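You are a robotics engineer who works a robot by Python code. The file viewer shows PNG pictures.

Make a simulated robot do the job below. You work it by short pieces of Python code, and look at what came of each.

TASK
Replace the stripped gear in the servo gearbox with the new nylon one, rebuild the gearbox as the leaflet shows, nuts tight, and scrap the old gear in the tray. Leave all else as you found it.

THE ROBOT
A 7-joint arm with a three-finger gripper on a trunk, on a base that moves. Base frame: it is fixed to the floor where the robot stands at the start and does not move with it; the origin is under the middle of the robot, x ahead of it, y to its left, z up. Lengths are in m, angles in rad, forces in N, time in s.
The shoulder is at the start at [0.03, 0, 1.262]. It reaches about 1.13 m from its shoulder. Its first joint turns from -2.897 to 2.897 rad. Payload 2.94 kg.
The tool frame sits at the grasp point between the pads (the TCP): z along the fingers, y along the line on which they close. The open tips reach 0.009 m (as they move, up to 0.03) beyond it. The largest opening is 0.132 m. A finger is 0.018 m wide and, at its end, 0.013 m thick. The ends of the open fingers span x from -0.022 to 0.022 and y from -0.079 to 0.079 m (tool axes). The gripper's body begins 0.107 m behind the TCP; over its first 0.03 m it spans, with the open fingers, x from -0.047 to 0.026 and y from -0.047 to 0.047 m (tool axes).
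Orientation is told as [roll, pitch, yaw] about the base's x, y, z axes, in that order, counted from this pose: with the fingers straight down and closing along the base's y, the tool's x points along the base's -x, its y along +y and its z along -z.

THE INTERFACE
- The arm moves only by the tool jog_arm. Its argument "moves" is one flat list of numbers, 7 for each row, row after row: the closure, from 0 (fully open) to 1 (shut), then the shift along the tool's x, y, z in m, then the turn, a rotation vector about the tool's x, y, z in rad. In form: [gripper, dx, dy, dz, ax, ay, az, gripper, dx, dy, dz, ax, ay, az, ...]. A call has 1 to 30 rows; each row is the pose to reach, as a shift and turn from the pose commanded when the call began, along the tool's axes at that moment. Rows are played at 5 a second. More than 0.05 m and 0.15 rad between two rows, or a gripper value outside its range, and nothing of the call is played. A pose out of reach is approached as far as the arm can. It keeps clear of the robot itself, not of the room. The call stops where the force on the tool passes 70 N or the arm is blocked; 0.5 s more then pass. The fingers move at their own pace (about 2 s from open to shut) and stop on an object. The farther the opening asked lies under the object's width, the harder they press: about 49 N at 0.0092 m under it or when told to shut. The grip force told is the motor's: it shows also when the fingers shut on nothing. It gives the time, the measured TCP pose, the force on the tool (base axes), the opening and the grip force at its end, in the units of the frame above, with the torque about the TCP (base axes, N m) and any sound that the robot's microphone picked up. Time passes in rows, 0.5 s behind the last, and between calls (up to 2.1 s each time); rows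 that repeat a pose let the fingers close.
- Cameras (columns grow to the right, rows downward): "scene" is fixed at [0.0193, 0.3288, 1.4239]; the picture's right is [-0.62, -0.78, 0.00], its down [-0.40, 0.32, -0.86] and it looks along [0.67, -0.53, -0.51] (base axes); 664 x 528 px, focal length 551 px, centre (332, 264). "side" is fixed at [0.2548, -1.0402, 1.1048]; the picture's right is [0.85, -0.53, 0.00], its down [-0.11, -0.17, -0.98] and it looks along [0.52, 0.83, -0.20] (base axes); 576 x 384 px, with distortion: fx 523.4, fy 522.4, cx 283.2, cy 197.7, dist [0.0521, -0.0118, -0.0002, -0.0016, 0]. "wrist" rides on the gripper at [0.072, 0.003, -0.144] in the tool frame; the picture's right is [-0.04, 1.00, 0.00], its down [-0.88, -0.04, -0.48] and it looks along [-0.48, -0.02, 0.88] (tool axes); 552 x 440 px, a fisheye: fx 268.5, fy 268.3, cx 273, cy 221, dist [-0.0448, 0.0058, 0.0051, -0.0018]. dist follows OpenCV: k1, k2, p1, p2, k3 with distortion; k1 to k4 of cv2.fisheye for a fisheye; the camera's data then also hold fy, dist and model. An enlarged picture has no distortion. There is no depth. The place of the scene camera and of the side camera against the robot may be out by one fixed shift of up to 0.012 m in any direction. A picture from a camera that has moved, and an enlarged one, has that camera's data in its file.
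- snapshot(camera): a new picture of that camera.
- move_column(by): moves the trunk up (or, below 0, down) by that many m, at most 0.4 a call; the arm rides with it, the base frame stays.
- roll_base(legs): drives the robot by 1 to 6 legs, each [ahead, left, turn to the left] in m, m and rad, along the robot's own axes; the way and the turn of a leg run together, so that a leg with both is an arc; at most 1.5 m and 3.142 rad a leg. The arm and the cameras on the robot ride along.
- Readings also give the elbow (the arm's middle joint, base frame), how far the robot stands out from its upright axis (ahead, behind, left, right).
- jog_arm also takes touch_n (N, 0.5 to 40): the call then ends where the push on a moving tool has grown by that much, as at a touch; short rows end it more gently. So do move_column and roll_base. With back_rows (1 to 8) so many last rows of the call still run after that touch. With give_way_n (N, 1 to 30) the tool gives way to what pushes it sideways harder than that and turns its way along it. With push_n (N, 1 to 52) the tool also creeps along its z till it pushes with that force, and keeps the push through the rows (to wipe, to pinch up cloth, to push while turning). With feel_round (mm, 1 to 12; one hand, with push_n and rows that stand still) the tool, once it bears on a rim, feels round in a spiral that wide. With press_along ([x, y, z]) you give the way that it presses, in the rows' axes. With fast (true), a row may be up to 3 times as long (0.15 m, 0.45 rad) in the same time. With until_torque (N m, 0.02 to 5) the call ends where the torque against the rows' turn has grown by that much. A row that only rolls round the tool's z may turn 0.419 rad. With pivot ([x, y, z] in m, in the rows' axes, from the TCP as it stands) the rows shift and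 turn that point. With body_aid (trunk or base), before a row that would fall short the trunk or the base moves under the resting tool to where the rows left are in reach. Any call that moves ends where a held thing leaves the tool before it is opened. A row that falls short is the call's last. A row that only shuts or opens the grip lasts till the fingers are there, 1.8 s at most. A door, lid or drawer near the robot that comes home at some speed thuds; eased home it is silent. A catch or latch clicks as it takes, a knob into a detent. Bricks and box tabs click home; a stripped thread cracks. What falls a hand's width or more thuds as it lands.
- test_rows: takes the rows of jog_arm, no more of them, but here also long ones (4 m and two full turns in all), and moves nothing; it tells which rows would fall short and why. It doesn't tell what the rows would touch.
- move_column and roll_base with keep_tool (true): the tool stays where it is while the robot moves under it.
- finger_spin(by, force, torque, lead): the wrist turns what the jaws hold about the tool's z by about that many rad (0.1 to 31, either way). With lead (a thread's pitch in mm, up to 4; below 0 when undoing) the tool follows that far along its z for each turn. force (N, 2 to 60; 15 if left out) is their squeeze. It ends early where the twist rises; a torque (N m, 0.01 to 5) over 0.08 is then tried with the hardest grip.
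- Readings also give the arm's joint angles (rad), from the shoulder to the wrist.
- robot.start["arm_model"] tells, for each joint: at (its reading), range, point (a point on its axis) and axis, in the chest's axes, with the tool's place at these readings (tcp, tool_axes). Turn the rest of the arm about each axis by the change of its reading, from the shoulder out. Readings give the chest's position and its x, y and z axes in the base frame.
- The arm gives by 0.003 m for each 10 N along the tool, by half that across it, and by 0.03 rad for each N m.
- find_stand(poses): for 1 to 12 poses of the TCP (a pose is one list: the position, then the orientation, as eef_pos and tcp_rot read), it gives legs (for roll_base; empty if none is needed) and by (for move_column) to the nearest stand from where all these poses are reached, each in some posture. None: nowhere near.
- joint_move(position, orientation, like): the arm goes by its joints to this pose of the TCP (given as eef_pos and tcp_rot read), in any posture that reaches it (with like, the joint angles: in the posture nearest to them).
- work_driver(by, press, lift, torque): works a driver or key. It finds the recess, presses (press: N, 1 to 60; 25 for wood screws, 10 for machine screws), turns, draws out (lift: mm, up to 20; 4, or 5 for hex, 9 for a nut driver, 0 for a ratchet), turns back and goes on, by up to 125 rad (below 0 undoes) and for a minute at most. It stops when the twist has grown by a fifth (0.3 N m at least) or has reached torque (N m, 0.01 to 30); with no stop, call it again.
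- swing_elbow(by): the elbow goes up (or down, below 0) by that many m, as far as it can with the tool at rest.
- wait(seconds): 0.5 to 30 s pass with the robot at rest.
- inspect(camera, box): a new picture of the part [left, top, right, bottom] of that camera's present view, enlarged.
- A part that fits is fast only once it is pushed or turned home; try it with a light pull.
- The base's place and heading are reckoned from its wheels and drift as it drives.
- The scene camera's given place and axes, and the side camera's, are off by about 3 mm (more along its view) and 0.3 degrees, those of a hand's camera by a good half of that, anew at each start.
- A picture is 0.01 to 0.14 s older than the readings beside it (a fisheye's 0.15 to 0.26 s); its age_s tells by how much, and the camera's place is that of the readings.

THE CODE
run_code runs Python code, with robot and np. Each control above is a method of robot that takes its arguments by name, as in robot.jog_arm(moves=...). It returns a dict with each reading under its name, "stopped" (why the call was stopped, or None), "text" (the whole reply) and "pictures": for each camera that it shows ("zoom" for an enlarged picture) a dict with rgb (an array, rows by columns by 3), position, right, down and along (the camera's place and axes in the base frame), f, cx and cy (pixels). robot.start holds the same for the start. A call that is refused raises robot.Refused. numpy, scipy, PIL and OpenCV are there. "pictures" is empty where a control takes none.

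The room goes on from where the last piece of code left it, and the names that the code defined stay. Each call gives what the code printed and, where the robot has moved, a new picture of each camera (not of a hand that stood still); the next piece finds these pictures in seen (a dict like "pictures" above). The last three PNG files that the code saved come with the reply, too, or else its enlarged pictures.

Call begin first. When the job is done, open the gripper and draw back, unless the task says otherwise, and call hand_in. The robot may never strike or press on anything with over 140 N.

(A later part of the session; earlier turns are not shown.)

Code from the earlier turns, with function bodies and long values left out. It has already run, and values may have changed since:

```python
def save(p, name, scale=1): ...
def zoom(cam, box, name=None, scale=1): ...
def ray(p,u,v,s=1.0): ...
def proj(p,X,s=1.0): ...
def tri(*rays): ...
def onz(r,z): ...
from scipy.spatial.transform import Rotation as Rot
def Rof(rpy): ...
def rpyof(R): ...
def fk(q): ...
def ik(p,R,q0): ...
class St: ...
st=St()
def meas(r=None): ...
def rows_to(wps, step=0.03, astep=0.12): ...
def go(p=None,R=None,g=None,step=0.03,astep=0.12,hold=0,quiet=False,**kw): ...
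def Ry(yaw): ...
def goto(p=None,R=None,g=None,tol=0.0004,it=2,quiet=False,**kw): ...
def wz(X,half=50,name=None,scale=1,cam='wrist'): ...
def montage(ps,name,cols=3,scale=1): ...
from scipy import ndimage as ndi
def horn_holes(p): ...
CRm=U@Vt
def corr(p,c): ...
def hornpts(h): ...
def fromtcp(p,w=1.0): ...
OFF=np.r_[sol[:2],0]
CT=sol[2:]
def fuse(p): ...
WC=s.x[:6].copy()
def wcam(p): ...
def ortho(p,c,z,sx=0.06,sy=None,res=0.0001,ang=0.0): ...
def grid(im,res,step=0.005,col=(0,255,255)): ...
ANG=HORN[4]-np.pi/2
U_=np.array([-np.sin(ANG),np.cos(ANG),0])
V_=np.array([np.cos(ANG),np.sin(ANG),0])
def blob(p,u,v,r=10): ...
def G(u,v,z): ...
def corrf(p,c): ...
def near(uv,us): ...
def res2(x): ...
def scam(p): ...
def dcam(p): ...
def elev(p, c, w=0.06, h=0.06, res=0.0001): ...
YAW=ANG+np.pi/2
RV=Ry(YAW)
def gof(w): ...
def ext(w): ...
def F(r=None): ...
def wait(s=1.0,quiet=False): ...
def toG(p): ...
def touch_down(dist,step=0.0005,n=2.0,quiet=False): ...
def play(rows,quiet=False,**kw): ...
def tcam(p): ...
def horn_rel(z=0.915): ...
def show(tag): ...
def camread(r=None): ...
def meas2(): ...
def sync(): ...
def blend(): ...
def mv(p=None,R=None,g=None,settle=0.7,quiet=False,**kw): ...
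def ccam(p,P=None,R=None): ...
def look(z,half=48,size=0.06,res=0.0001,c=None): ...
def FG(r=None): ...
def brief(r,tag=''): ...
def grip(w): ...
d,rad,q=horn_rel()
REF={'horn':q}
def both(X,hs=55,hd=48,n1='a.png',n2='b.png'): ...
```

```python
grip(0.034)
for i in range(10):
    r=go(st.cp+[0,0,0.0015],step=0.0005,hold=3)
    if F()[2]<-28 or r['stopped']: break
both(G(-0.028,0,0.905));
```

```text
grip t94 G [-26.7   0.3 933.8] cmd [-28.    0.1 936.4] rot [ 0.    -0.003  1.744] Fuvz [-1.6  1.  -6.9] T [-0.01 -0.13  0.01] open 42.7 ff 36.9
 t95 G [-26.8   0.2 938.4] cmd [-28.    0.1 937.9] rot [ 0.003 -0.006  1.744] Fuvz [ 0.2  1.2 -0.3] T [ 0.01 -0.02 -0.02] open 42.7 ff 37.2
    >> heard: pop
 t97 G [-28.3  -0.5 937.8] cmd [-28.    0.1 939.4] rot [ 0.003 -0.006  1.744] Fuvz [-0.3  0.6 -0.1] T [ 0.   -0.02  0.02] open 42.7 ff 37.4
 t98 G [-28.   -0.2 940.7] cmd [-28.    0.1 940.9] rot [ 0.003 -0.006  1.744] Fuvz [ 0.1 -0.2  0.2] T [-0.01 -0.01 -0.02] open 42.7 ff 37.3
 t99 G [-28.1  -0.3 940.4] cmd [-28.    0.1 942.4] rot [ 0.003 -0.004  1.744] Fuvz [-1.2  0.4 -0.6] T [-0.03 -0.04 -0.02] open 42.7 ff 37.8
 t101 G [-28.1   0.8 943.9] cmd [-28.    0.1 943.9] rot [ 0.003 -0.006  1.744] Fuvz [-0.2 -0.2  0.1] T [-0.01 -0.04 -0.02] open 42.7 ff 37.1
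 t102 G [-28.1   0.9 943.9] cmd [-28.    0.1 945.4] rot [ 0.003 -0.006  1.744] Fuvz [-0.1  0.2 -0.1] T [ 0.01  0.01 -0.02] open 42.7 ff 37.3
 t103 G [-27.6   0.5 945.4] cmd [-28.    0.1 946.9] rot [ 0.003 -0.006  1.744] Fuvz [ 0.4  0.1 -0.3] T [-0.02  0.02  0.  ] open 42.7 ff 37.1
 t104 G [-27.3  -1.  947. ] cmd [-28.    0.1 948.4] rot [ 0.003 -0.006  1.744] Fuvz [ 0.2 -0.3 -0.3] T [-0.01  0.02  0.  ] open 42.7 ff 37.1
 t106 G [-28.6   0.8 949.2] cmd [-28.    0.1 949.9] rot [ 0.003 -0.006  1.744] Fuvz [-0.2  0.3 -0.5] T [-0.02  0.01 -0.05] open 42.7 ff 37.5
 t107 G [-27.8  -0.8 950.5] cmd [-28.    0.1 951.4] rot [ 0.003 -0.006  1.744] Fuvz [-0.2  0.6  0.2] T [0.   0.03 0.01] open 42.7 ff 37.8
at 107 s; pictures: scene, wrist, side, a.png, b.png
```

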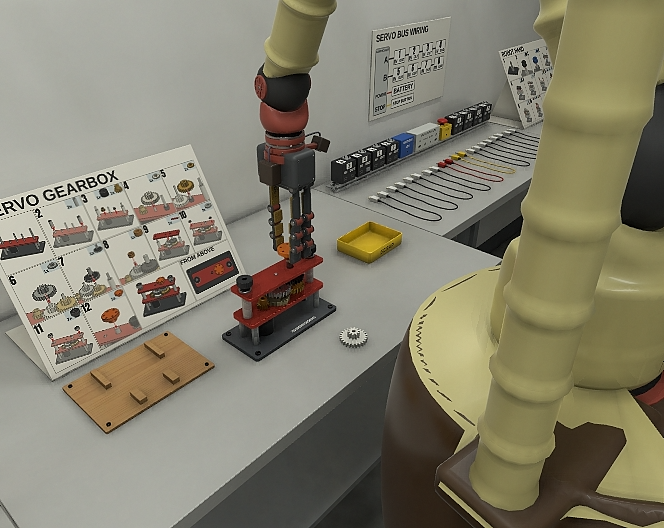

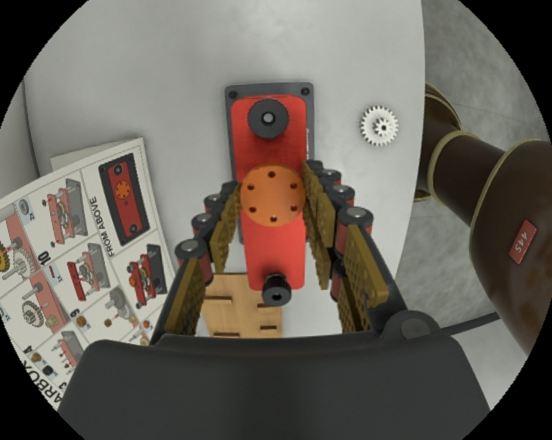

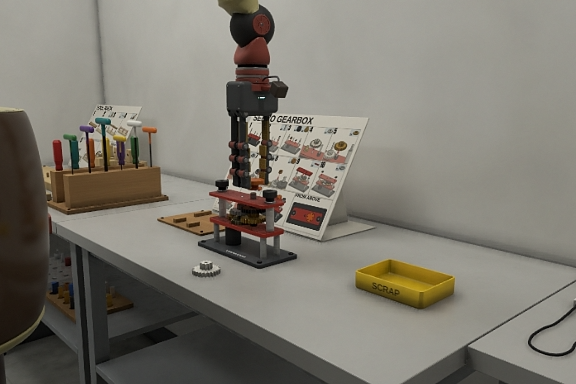

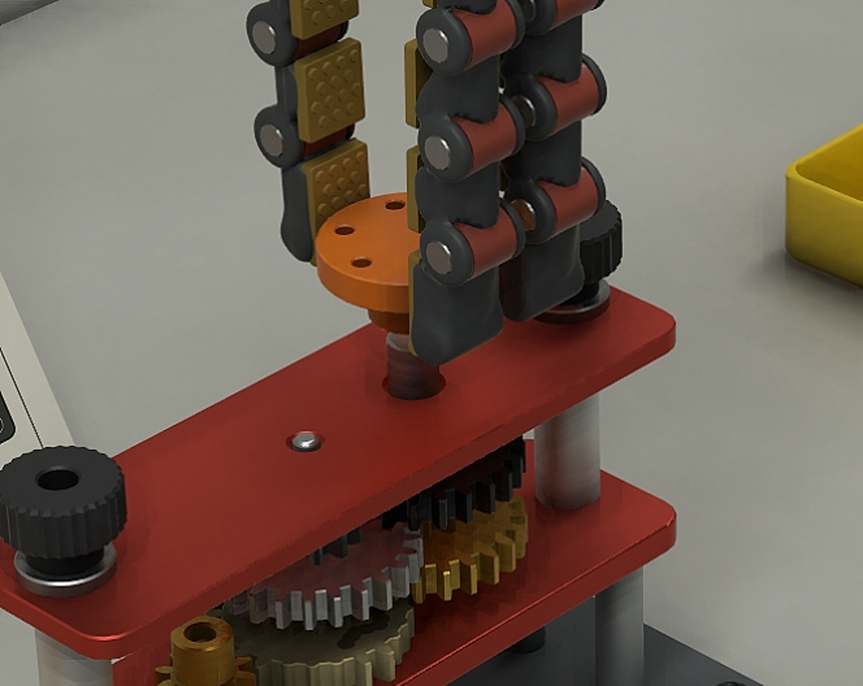

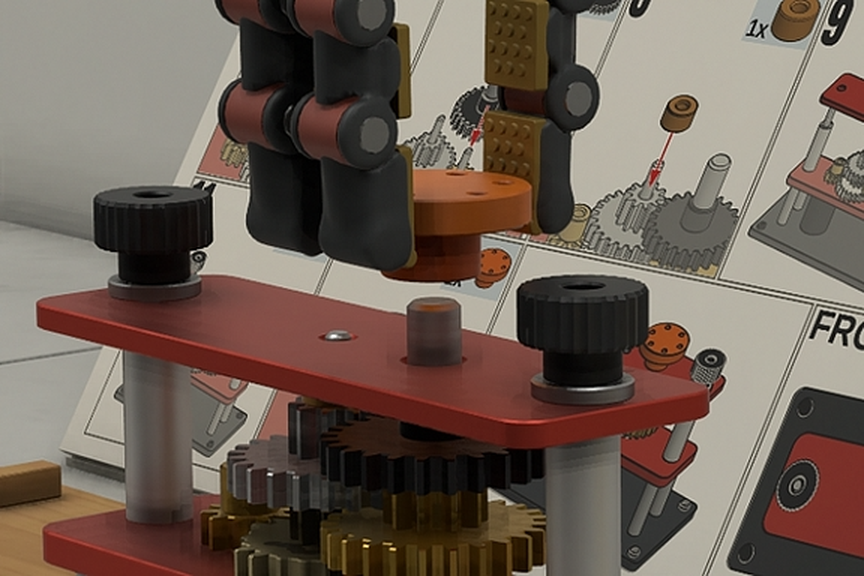

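```python
PARK={}
def set_down(name,u,v,zc,wopen,R=None,zsafe=0.98,n=2.0,release=True):
    R=RV if R is None else R
    c=st.cp.copy(); c[2]=max(zsafe,c[2]); go(c,quiet=True)
    go(G(u,v,zsafe),R,quiet=True)
    mv(G(u,v,zc+0.03),R,quiet=True); mv(G(u,v,zc+0.005),R,step=0.01,quiet=True)
    r=touch_down(0.011,n=n,quiet=True); stp=r['stopped']; r=wait(0.7,True); brief(r,'down' if stp else 'NO TOUCH')
    PARK[name]=dict(p=st.cp.copy(),R=R,w=r['opening'])
    if stp and release: let_go(wopen)
    return stp
def let_go(wopen,up=0.04):
    go(g=gof(wopen),hold=3,quiet=True); r=wait(0.5,True); brief(r,'open')
    if up: go(st.cp+[0,0,0.01],step=0.005,quiet=True); mv(st.cp+[0,0,up-0.01],quiet=True)
set_down('horn',0.34,-0.11,0.8177,0.056)
q,im=look(0.799); montage([q['rgb'],grid(im,0.0001)],'a.png',2)
```

```text
down t120 G [ 340.7 -109.9  816.8] cmd [ 340.  -110.   816.8] rot [ 0.003 -0.006  1.744] Fuvz [-0.  -0.4  0.4] T [ 0.02 -0.04 -0.02] open 42.7 ff 36.8
open t122 G [ 340.8 -109.6  817.1] cmd [ 340.  -110.   816.8] rot [ 0.005 -0.004  1.744] Fuvz [ 0.1 -0.3 -0.1] T [-0.03  0.02 -0.01] open 55.7 ff 0.0
at 125 s; pictures: scene, wrist, side, a.png
```

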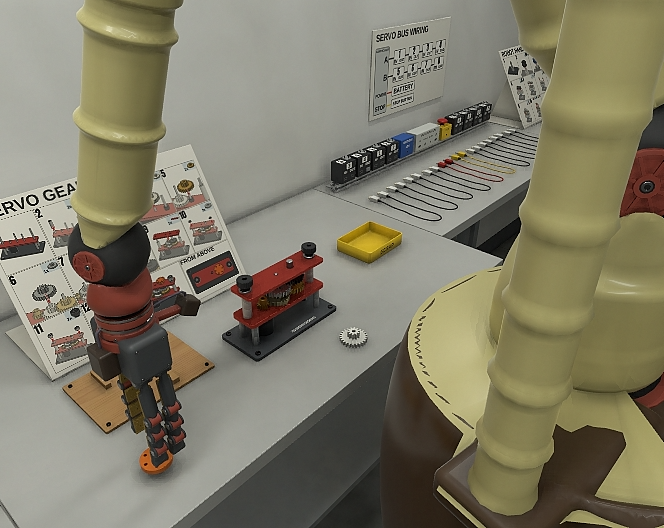

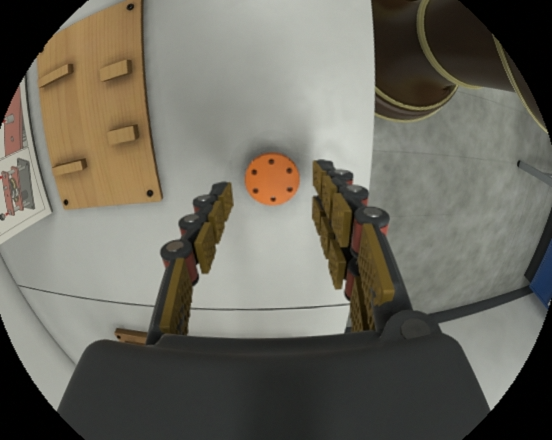

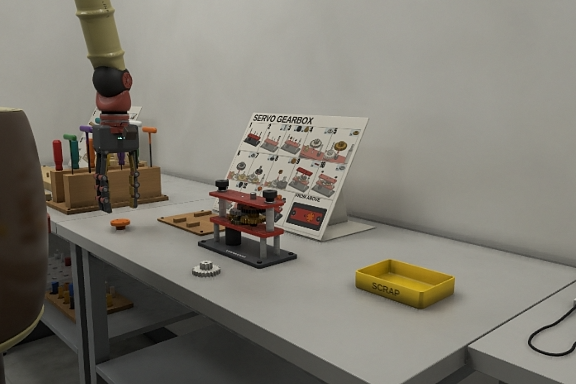

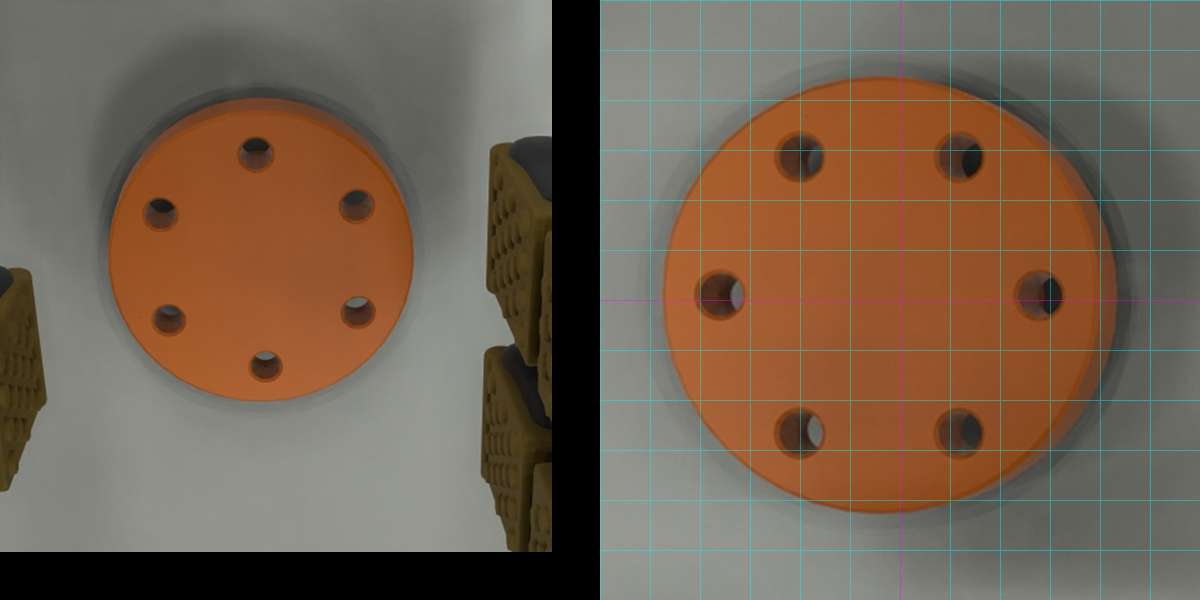

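```python
def circ(im,r,c0=(0,0),rng=3.0,dr=0.6,arc=None,res=0.1,draw=None,sign=0):
    # r, c0 (u,v), rng in mm; picture left=+u, up=+v. arc: list of (a0,a1) deg, 0=+u, 90=+v
    I=ndi.gaussian_filter(np.sqrt(im.astype(float)+4),(1.5,1.5,0))
    gy,gx=np.gradient(I,axis=(0,1)); n,m=im.shape[:2]
    a=np.radians(np.concatenate([np.arange(a0,a1,3.) for a0,a1 in (arc or [(0,360)])]))
    def score(cu,cv,rr):
        x=(m/2-0.5)-(cu[...,None]+rr*np.cos(a))/res; y=(n/2-0.5)-(cv[...,None]+rr*np.sin(a))/res
        s=0
        for ch in range(3):
            g=-(ndi.map_coordinates(gx[...,ch],[y,x],order=1)*np.cos(a)+ndi.map_coordinates(gy[...,ch],[y,x],order=1)*np.sin(a))
            s=s+(np.abs(g) if sign==0 else np.clip(sign*g,0,None))
        return np.sqrt(s).mean(-1)
    best=(-1,)
    for (cc,rg,stp,rs) in [(c0,rng,0.2,np.arange(r-dr,r+dr+1e-6,0.2)),(None,0.25,0.05,None)]:
        if cc is None: cc=best[1:3]; rs=best[3]+np.arange(-0.15,0.16,0.05)
        cu,cv=np.meshgrid(cc[0]+np.arange(-rg,rg+1e-6,stp),cc[1]+np.arange(-rg,rg+1e-6,stp))
        for rr in rs:
            s=score(cu,cv,rr); k=np.unravel_index(np.argmax(s),s.shape)
            if s[k]>best[0]: best=(s[k],cu[k],cv[k],rr)
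    if draw is not None:
        for t in a[::2]:
            x=int(round(m/2-0.5-(best[1]+best[3]*np.cos(t))/res)); y=int(round(n/2-0.5-(best[2]+best[3]*np.sin(t))/res))
            if 0<x<m-1 and 0<y<n-1: draw[y-1:y+1,x-1:x+1]=(0,255,0)
    return np.array(best[1:3]),best[3],best[0]
def bright(im,k=0.6): return (255*(im/255.)**k).astype(np.uint8)
def spot(z,specs,size=0.05,name=None,half=48):
    q,im=look(z,half,size); d=grid(bright(im,0.7),0.0001); out=[]
    for sp in specs:
        c,rr,s=circ(im,draw=d,**sp); out.append(c); print('   circle',c.round(2),'r %.2f s %.2f'%(rr,s))
    if name: montage([q['rgb'],d],name,2)
    return out,q,d
def shift(duv,dz=0,**kw):
    kw.setdefault('step',0.005); kw.setdefault('quiet',True)
    return mv(st.cp+(U_*duv[0]+V_*duv[1])/1000+[0,0,dz],**kw)
go([st.cp[0],st.cp[1],0.98],quiet=True)
go(G(-0.0785,0,0.98),RV,gof(0.040),quiet=True)
mv(G(-0.0785,0,0.955),RV); mv(G(-0.0785,0,0.934),RV,step=0.007)
o,q,d=spot(0.9173,[dict(r=4.5,sign=1),dict(r=13.5,arc=[(-90,90)])],name='a.png')
both(G(-0.0785,0,0.905),n1=None,n2='b.png');
```

```text
t132 G [-78.9   0.1 955.9] cmd [-78.5   0.  955.1] rot [ 0.002 -0.003  1.734] Fuvz [-0.2 -0.4 -0.2] T [ 0.   -0.02  0.  ] open 39.8 ff 0.2
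 t134 G [-76.1   0.9 933.7] cmd [-78.3   0.1 934. ] rot [ 0.002 -0.003  1.734] Fuvz [-0.2  0.1  0.3] T [-0.02  0.01  0.04] open 39.8 ff 0.1
   circle [-1.4   0.15] r 5.00 s 1.17
   circle [-1.75  0.15] r 13.60 s 1.14
at 134 s; pictures: scene, wrist, side, a.png, b.png
```

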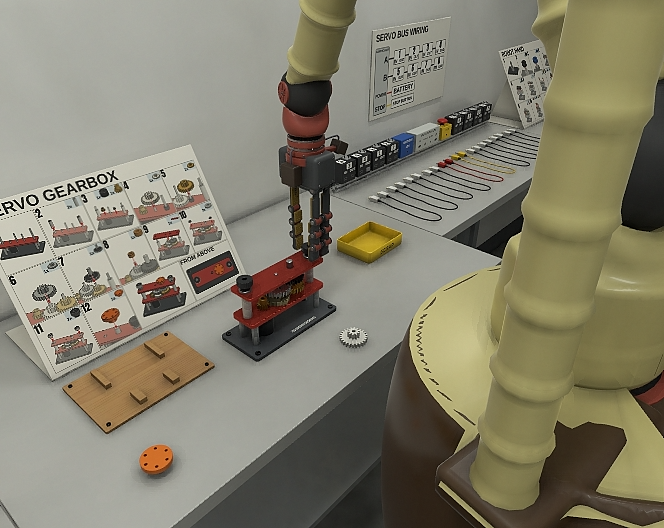

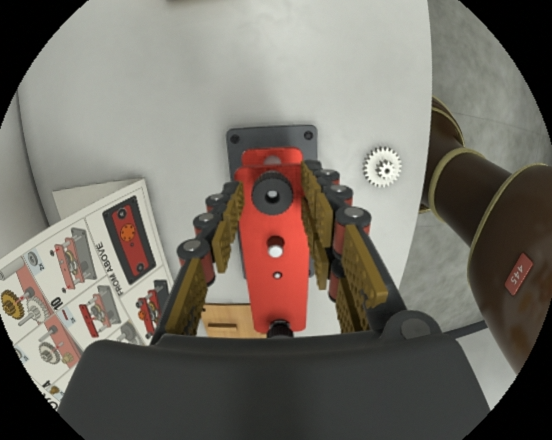

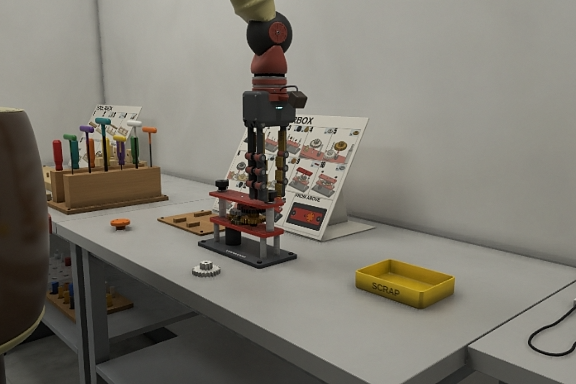

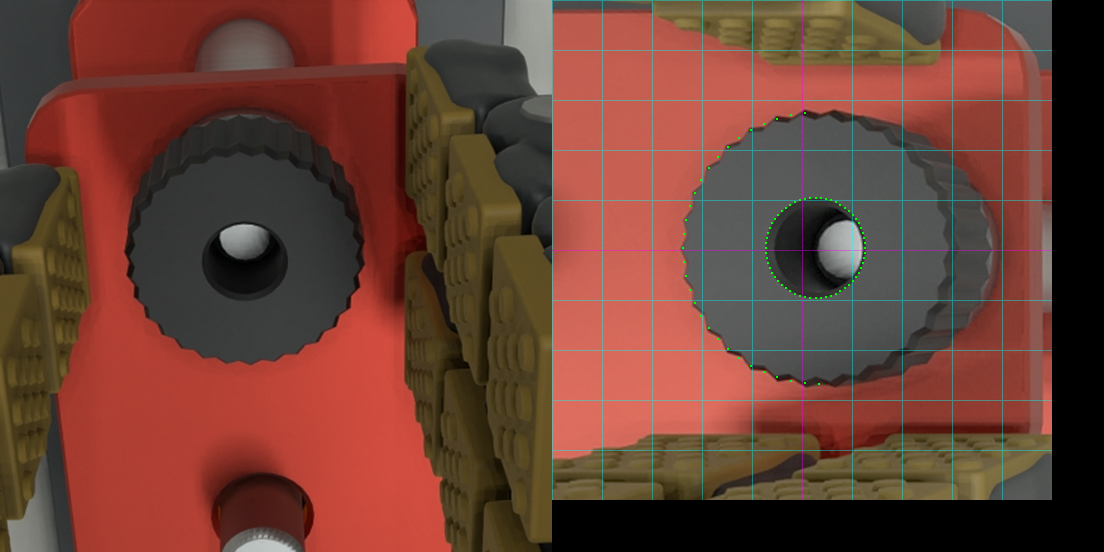

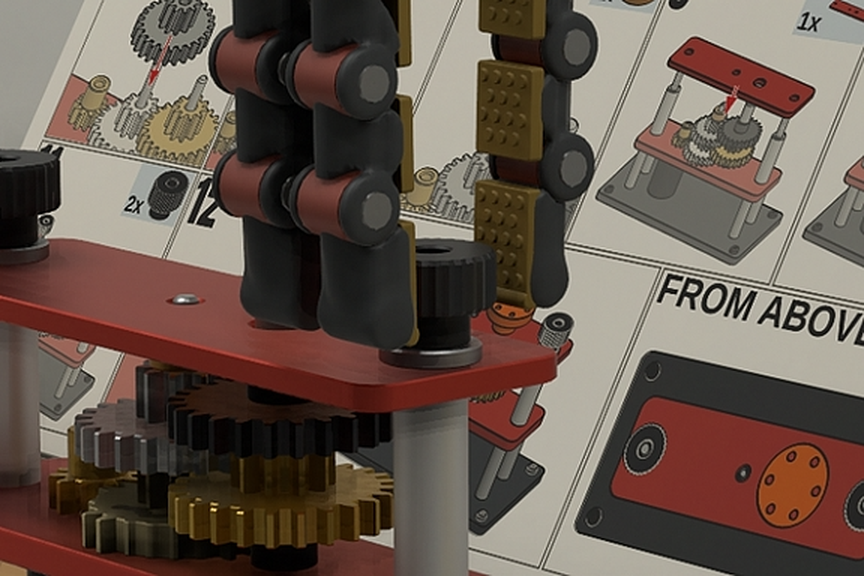

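```python
shift(o[0],0.001)
o,q,d=spot(0.9173,[dict(r=5,sign=1)])
grip(0.019)
def turn(a,dz=0,**kw):
    # a>0: clockwise seen from above (about the tool's z)
    kw.setdefault('astep',0.05)
    return go(st.cp+[0,0,dz],st.cR@Rot.from_rotvec([0,0,a]).as_matrix(),**kw)
for i in range(10):
    r=turn(-0.015,hold=2)
for i in range(3):
    r=turn(-0.15,hold=2)
o,q,d=spot(0.9173,[dict(r=5,sign=1)],name='a.png')
```

```text
circle [ 0.8  -0.05] r 5.05 s 1.17
grip t137 G [-77.9   0.8 933. ] cmd [-79.7   0.2 934.8] rot [ 0.001 -0.001  1.736] Fuvz [-0.3  1.5 -0.1] T [-0.04 -0.02  0.07] open 27.1 ff 28.7
 t138 G [-77.9   0.8 933. ] cmd [-79.7   0.2 934.8] rot [ 0.001 -0.001  1.752] Fuvz [-0.9  1.7  0.6] T [ 0.01 -0.04 -0.04] open 27.1 ff 28.5
 t139 G [-77.9   0.7 933. ] cmd [-79.7   0.2 934.8] rot [ 0.001 -0.002  1.768] Fuvz [1.  2.9 0.1] T [ 0.05 -0.03 -0.09] open 27.1 ff 28.8
 t140 G [-77.9   0.7 933. ] cmd [-79.7   0.2 934.8] rot [ 0.001 -0.002  1.785] Fuvz [1.3 3.9 0.4] T [-0.05  0.02 -0.1 ] open 27.1 ff 29.2
 t140 G [-77.9   0.8 933. ] cmd [-79.7   0.2 934.8] rot [ 0.002 -0.004  1.793] Fuvz [ 1.2  3.8 -0.2] T [ 0.04  0.01 -0.05] open 27.1 ff 29.2
 t141 G [-77.9   0.8 933. ] cmd [-79.7   0.2 934.8] rot [ 0.001 -0.002  1.808] Fuvz [ 0.6  4.3 -0.3] T [ 0.02  0.01 -0.04] open 27.1 ff 29.1
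 t142 G [-77.9   0.8 933. ] cmd [-79.7   0.2 934.8] rot [ 0.003 -0.004  1.824] Fuvz [ 1.1  1.6 -0.2] T [-0.03 -0.05 -0.09] open 27.1 ff 29.0
 t142 G [-77.9   0.8 933. ] cmd [-79.7   0.2 934.8] rot [ 0.001 -0.005  1.84 ] Fuvz [ 2.8  1.4 -0.1] T [ 0.04 -0.05 -0.01] open 27.1 ff 29.1
 t143 G [-77.9   0.8 933. ] cmd [-79.7   0.2 934.8] rot [ 0.002 -0.006  1.856] Fuvz [ 2.   3.3 -0.2] T [ 0.08  0.   -0.06] open 27.1 ff 29.0
 t144 G [-77.9   0.8 933. ] cmd [-79.7   0.2 934.8] rot [ 0.002 -0.005  1.872] Fuvz [1.7 3.2 0.1] T [ 0.02  0.   -0.06] open 27.1 ff 29.0
 t144 G [-77.9   0.8 933. ] cmd [-79.7   0.2 934.8] rot [ 0.002 -0.004  1.889] Fuvz [ 3.2  2.  -0.2] T [ 0.05 -0.01 -0.07] open 27.1 ff 29.2
 t146 G [-77.9   0.8 933. ] cmd [-79.7   0.2 934.8] rot [ 0.001 -0.003  2.034] Fuvz [3.4 2.3 0.2] T [ 0.05 -0.02 -0.1 ] open 27.1 ff 28.8
 t147 G [-77.8   0.8 933.1] cmd [-79.7   0.2 934.8] rot [-0.001 -0.006  2.184] Fuvz [ 3.6  1.6 -0.2] T [ 0.05  0.   -0.08] open 27.1 ff 29.0
 t148 G [-77.7   0.8 933.1] cmd [-79.7   0.2 934.8] rot [ 0.    -0.002  2.333] Fuvz [3.3 2.  0.4] T [ 0.05 -0.02 -0.07] open 27.1 ff 29.2
   circle [ 0.85 -0.45] r 5.05 s 1.33
at 148 s; pictures: scene, wrist, side, a.png
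```

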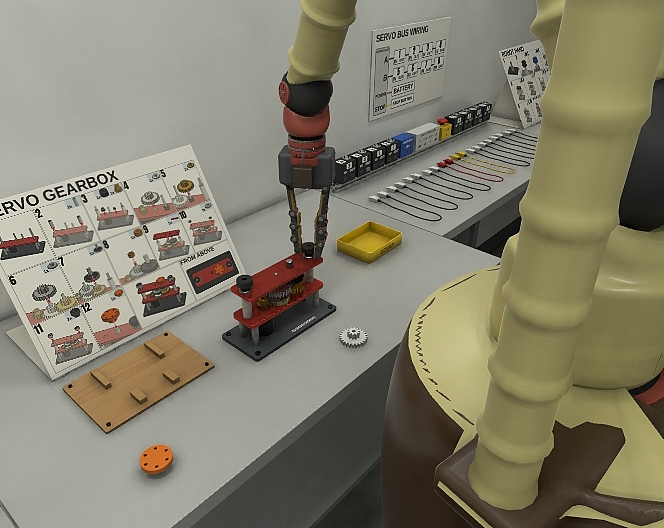

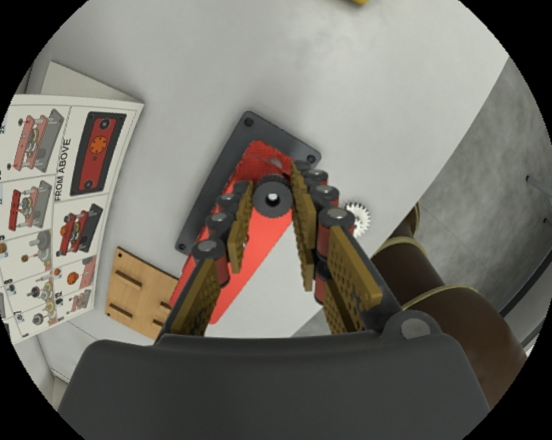

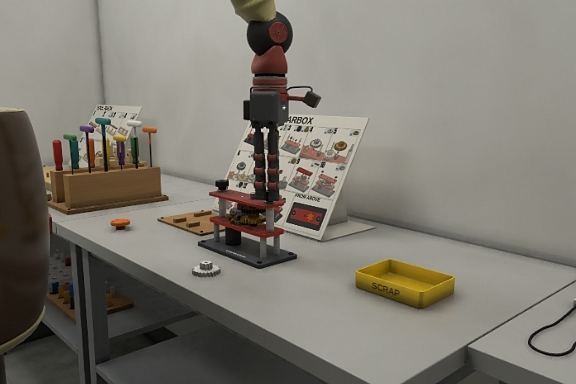

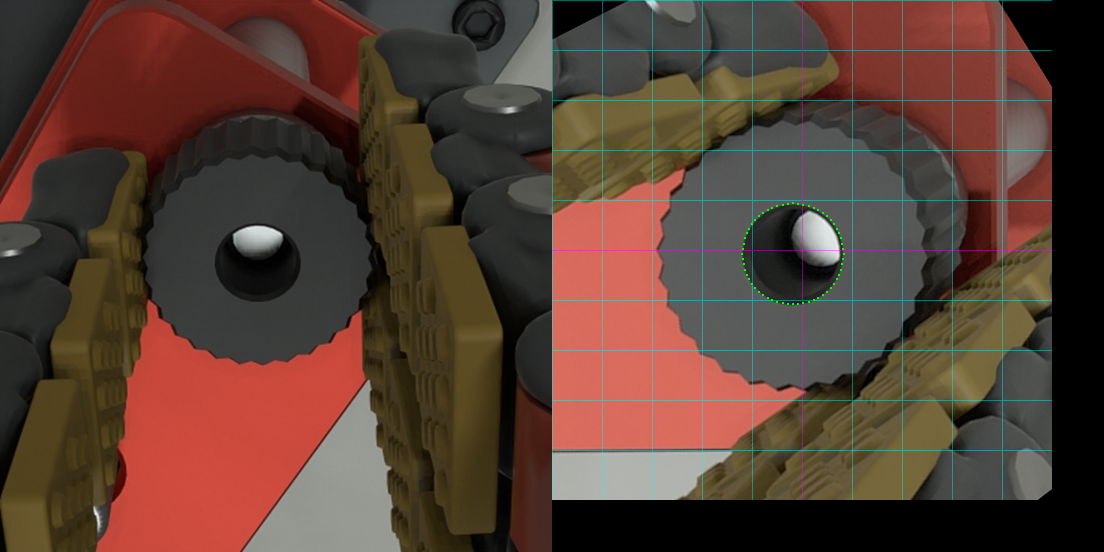

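```python
go(st.cp+U_*0.0007+V_*0.0003,hold=3)
a0,b0=both(G(-0.0785,0,0.905),n1=None,n2=None)
r=robot.finger_spin(by=-12.56,force=15,lead=-1.25); st.r=r; print(r['text'])
a1,b1=both(G(-0.0785,0,0.905),n1=None,n2=None)
montage([grid(elev(b,G(-0.0785,0,0.910),0.06,0.06),0.0001) for b in (b0,b1)],'a.png',2)
```

```text
t149 G [-77.7   0.8 933.1] cmd [-79.    0.5 934.8] rot [ 0.001 -0.002  2.335] Fuvz [0.3 1.8 0.2] T [ 0.03 -0.03  0.03] open 27.1 ff 28.9
t: 205.0
eef_pos: [0.7364, -0.1997, 0.9353]
tcp_rot: [0.007, 0.011, 2.326]
force: [0.1, 0.9, 0.5]
mean force: [0.46, -0.18, 0.46]
ft_torque: [-0.01, 0.03, -0.01]
opening: 0.0405
finger_force: 0.0
joint angles: [0.134, 0.407, 0.661, 1.546, -0.021, 0.518, -2.447]
elbow: [0.4869, -0.1616, 1.5442]
trunk travel left (down, up): [-0.33, 0.21]
robot x, y, heading: [0.1562, -0.1205, -0.001]
stands out: [0.651, 0.287, 0.272, 0.271]
chest position: [0.1621, -0.1212, 1.2651]
chest axes: [[1.0, -0.0041, -0.005], [0.0041, 1.0, -0.0003], [0.005, 0.0003, 1.0]]
fingers rolled: -12.566
strokes: 5
at 205 s; pictures: scene, wrist, side, a.png
```

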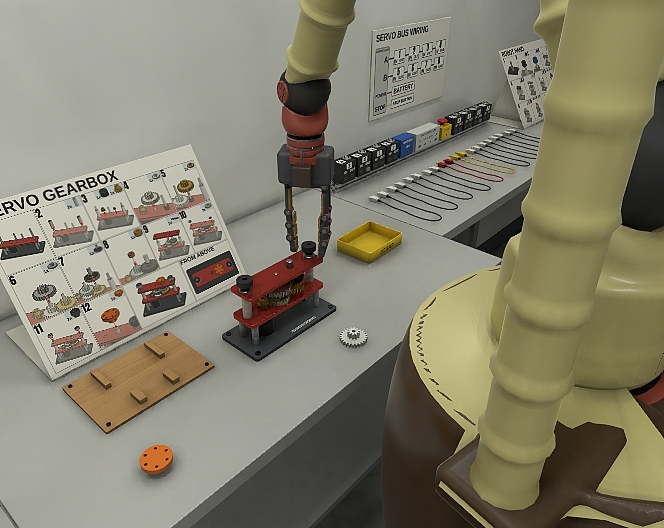

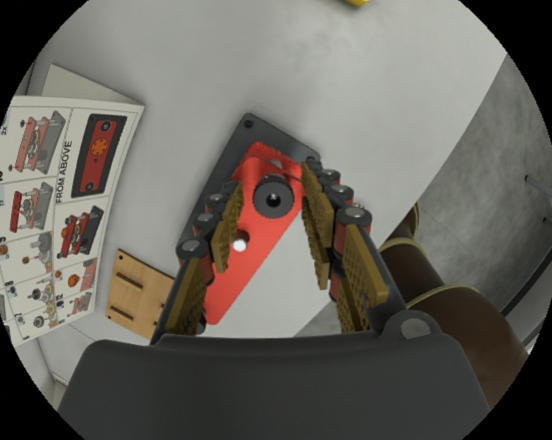

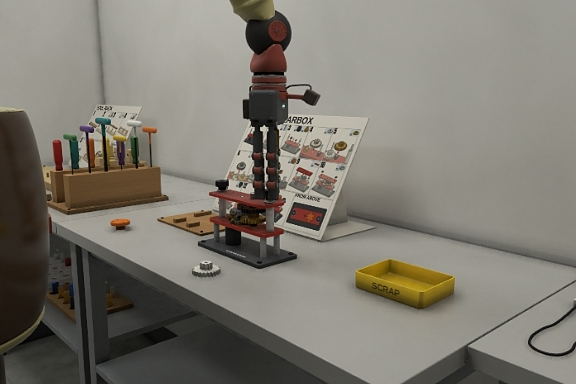

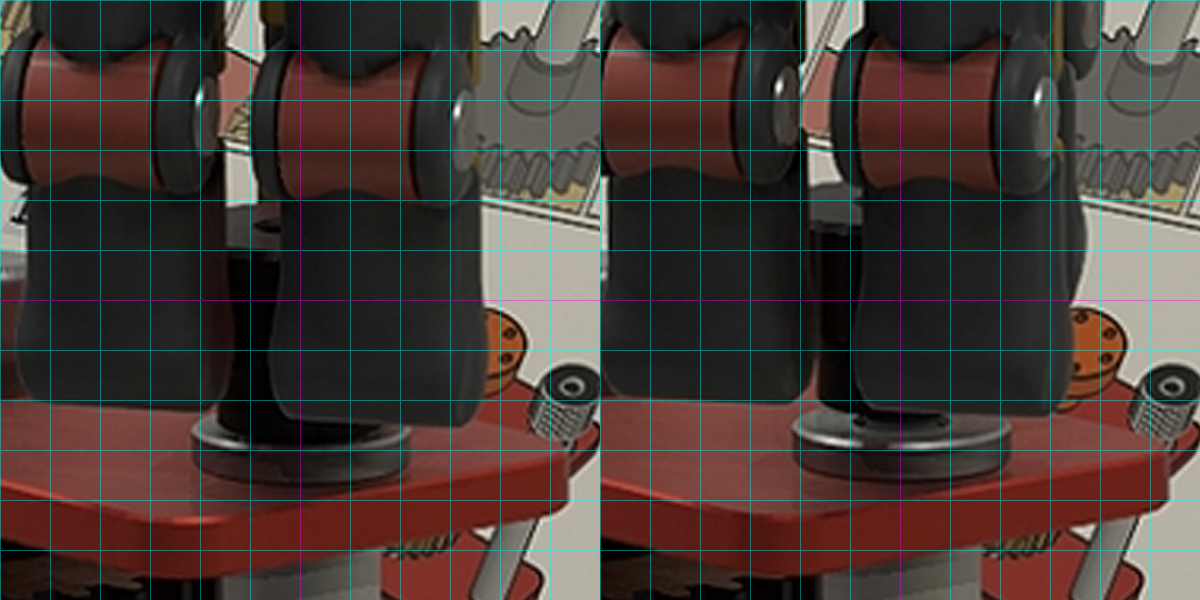

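```python
print(toG(meas2()[0]),rpyof(meas2()[1]))
st.g=gof(0.0405)
st.cp=st.cp+[0,0,0.0025]  # the call followed the lead
r=go(hold=1); wait(0.7)
print(toG(meas2()[0]),rpyof(meas2()[1]))
o,q,d=spot(0.9198,[dict(r=5,sign=1)],name='a.png')
```

```text
[-0.0785  0.0015  0.9355] [0.0062 0.0104 2.3261]
 t206 G [-78.7   1.9 935.4] cmd [-79.    0.5 937.3] rot [0.007 0.011 2.326] Fuvz [-0.2 -0.3 -0.1] T [ 0.   -0.03  0.01] open 40.5 ff 0.0
wait t206 G [-78.7   1.9 935.4] cmd [-79.    0.5 937.3] rot [0.007 0.011 2.326] Fuvz [-0.   0.1  0. ] T [-0.03  0.03  0.  ] open 40.5 ff 0.4
[-0.0786  0.0015  0.9356] [0.0061 0.0104 2.3261]
   circle [ 1.05 -1.1 ] r 5.05 s 1.30
at 206 s; pictures: scene, wrist, side, a.png
```

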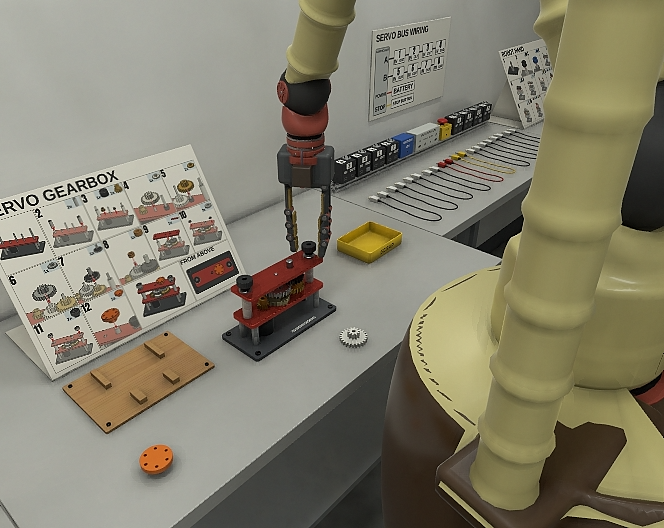

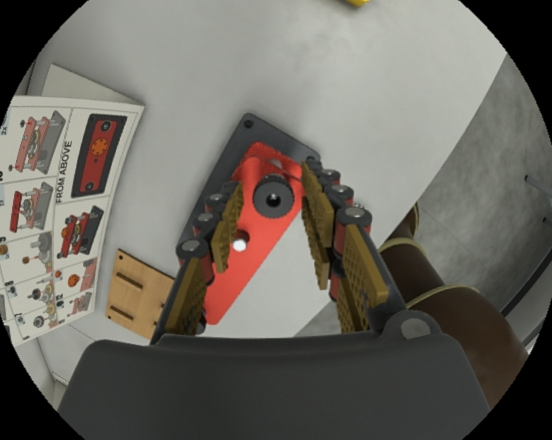

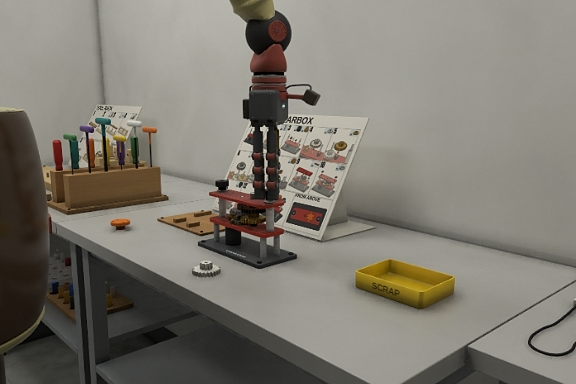

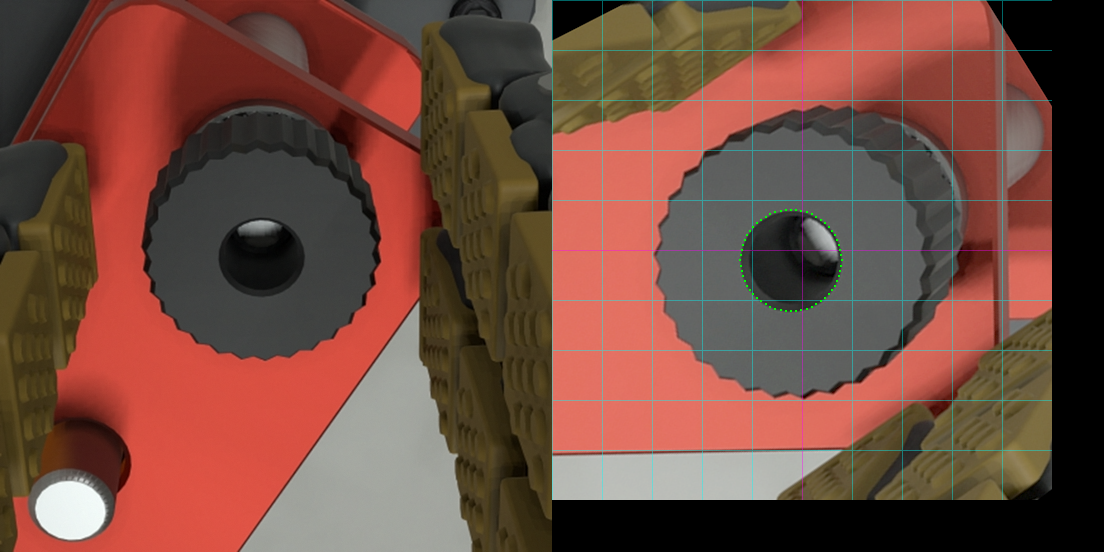

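```python
sync()
mv(G(-0.0785,0.0003,0.9368),Ry(YAW),astep=0.1)
o,q,d=spot(0.9198,[dict(r=5,sign=1)])
r=robot.finger_spin(by=-31,force=15,lead=-1.25); st.r=r; brief(r)
sync(); st.g=gof(r['opening'])
a1,b1=both(G(-0.0785,0,0.91),n1='b.png',n2=None)
montage([grid(elev(b,G(-0.0785,0,0.910),0.06,0.06),0.0001) for b in (b1,)],'a.png',1)
```

```text
t209 G [-77.3  -1.  936.2] cmd [-78.    0.1 936.5] rot [-0.002  0.001  1.746] Fuvz [-0.  0.  0.] T [0.01 0.   0.  ] open 40.5 ff 0.1
   circle [-0.8  1.5] r 5.00 s 1.18
 t265 G [-78.6   0.4 944.3] cmd [-78.    0.1 936.5] rot [ 0.002 -0.002  2.445] Fuvz [-0.7  1.6 -0.5] T [-0.04 -0.02 -0.01] open 26.8 ff 49.3
    >> fingers rolled: -13.265
    >> strokes: 5
    >> stopped: it has come off its thread and is still held
at 265 s; pictures: scene, wrist, side, b.png, a.png
```

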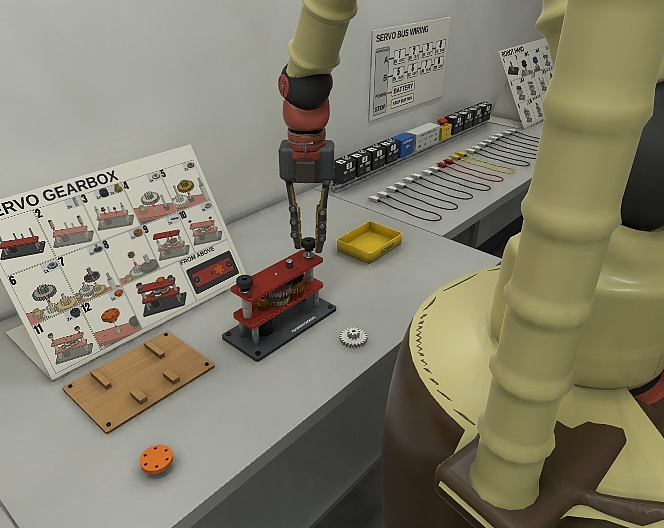

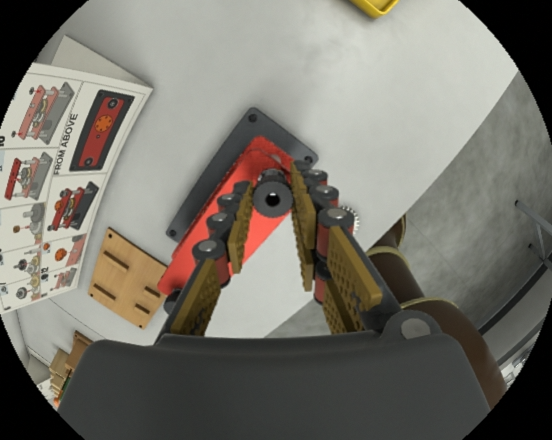

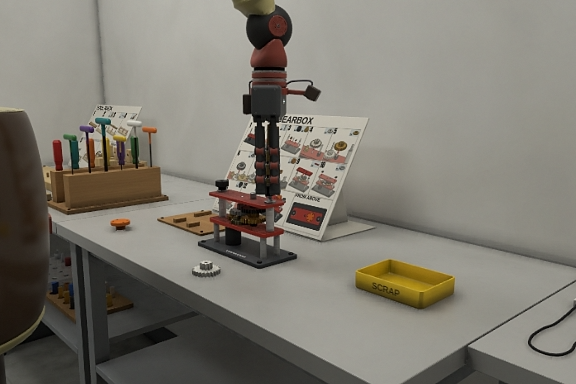

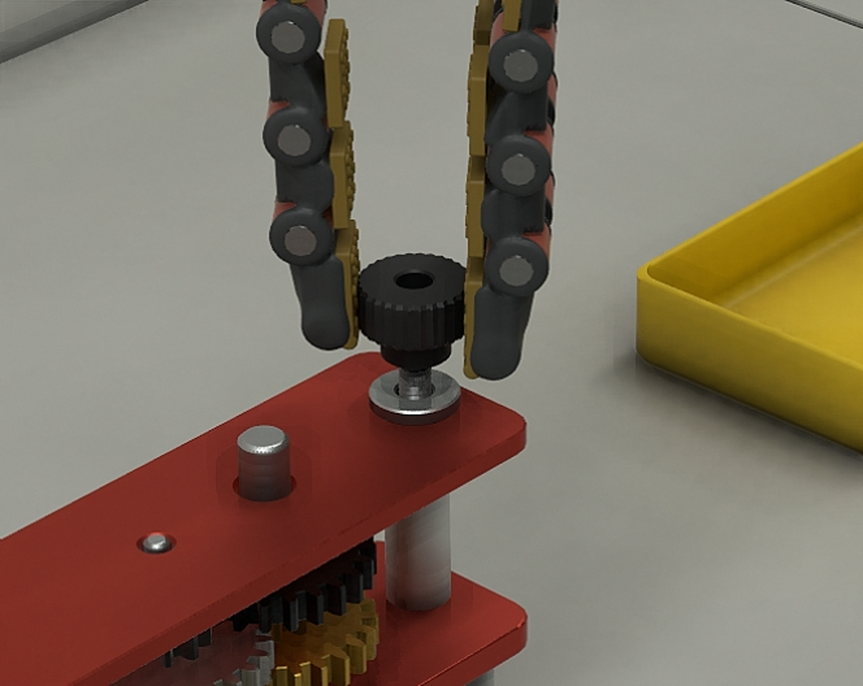

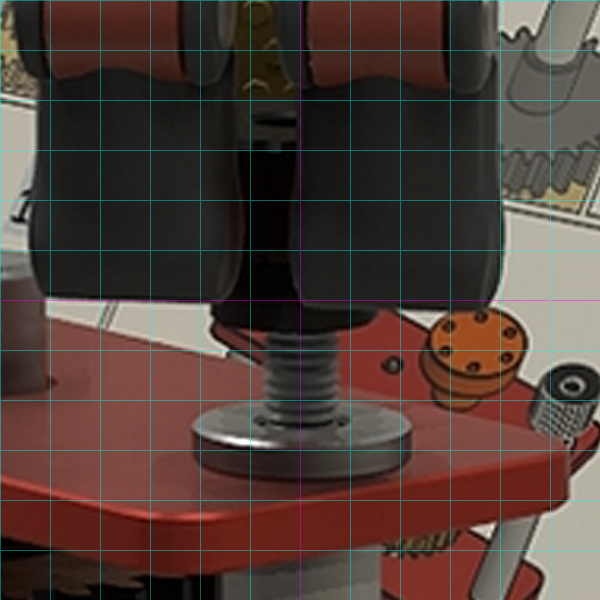

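```python
st.g=gof(0.018)
r=go(st.cp+[0,0,0.012],step=0.002,hold=2)
q,im=look(st.cp[2]-0.016); REF['nut']=q
# nut bottom is about 37 mm under the TCP
set_down('nutR',0.285,-0.11,0.7790+0.0365,0.040)
o,q,d=spot(0.7995,[dict(r=5,sign=1)],name='a.png')
```

```text
t266 G [-79.1  -0.  955. ] cmd [-77.9  -0.1 955.7] rot [ 0.002 -0.002  2.445] Fuvz [0.1 0.1 0.1] T [ 0.01 -0.03  0.02] open 26.8 ff 49.0
down t278 G [ 285.2 -110.9  815.1] cmd [ 284.9 -110.1  815.1] rot [ 0.001 -0.002  1.74 ] Fuvz [-0.2  0.4 -0.1] T [-0.01 -0.03  0.01] open 26.8 ff 49.0
open t280 G [ 286.6 -109.4  814.2] cmd [ 284.9 -110.1  815.1] rot [ 0.001 -0.002  1.74 ] Fuvz [-0.2  0.2 -0.6] T [ 0.01 -0.03 -0.01] open 39.7 ff 0.1
   circle [-0.25 -0.25] r 4.95 s 1.06
at 283 s; pictures: scene, wrist, side, a.png
```

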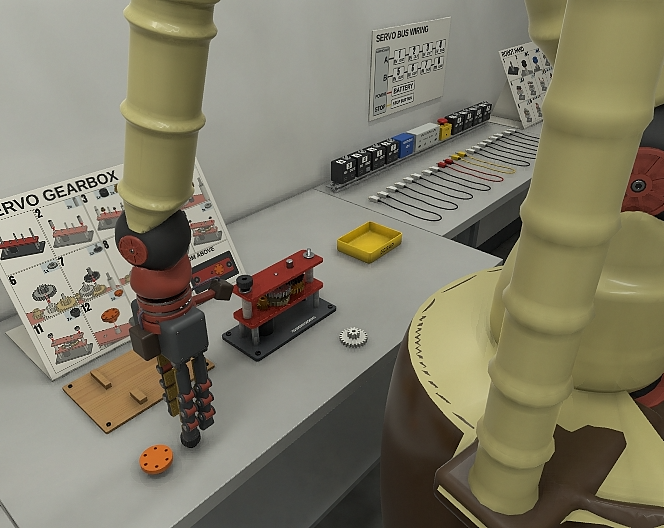

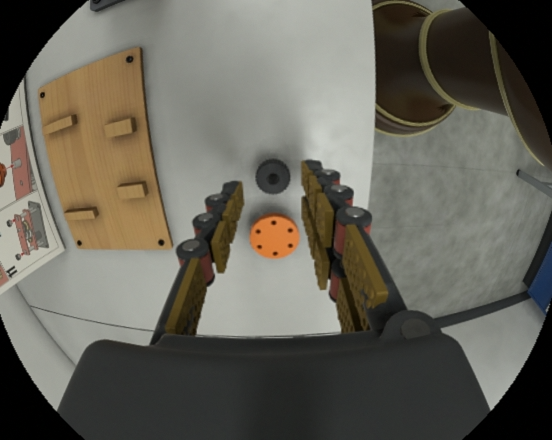

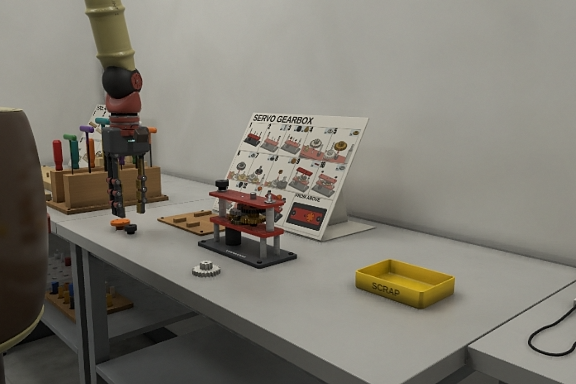

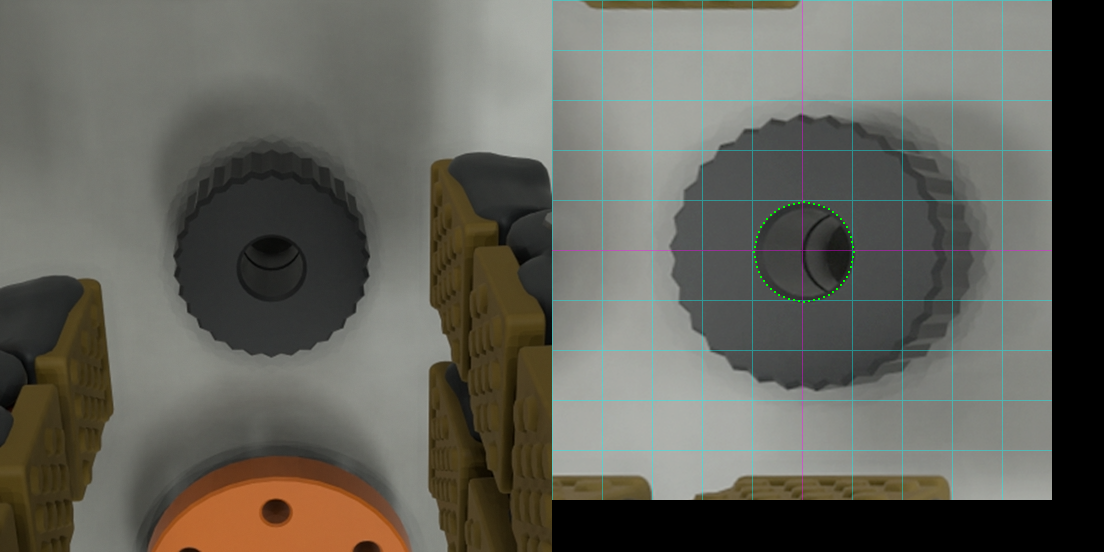

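```python
def over(u,v,z,w=None,R=None,zsafe=0.98,mid=0.02):
    R=RV if R is None else R
    c=st.cp.copy()
    if c[2]<zsafe: c[2]=zsafe; go(c,quiet=True)
    go(G(u,v,max(zsafe,z)),R,None if w is None else gof(w),quiet=True)
    if z+mid<zsafe: mv(G(u,v,z+mid),R,quiet=True)
    return mv(G(u,v,z),R,step=0.007)
over(0.0776,0,0.934,0.040)
o,q,d=spot(0.9173,[dict(r=5,sign=1)])
shift(o[0]*0.6)
o,q,d=spot(0.9173,[dict(r=5,sign=1)],name='a.png')
grip(0.022)
```

```text
t291 G [ 76.7   0.5 932.8] cmd [ 77.6  -0.  933.8] rot [0.001 0.002 1.741] Fuvz [-0.1 -0.2 -0.2] T [-0.01 -0.03 -0.04] open 40.1 ff 0.1
   circle [0.4 0.1] r 5.00 s 1.10
   circle [-0.3   1.35] r 4.95 s 1.08
grip t295 G [ 78.2   1.5 934.8] cmd [ 77.8  -0.1 934.1] rot [-0.001  0.002  1.739] Fuvz [0.3 3.9 0. ] T [ 0.   -0.04 -0.02] open 27.0 ff 19.4
at 295 s; pictures: scene, wrist, side, a.png
```

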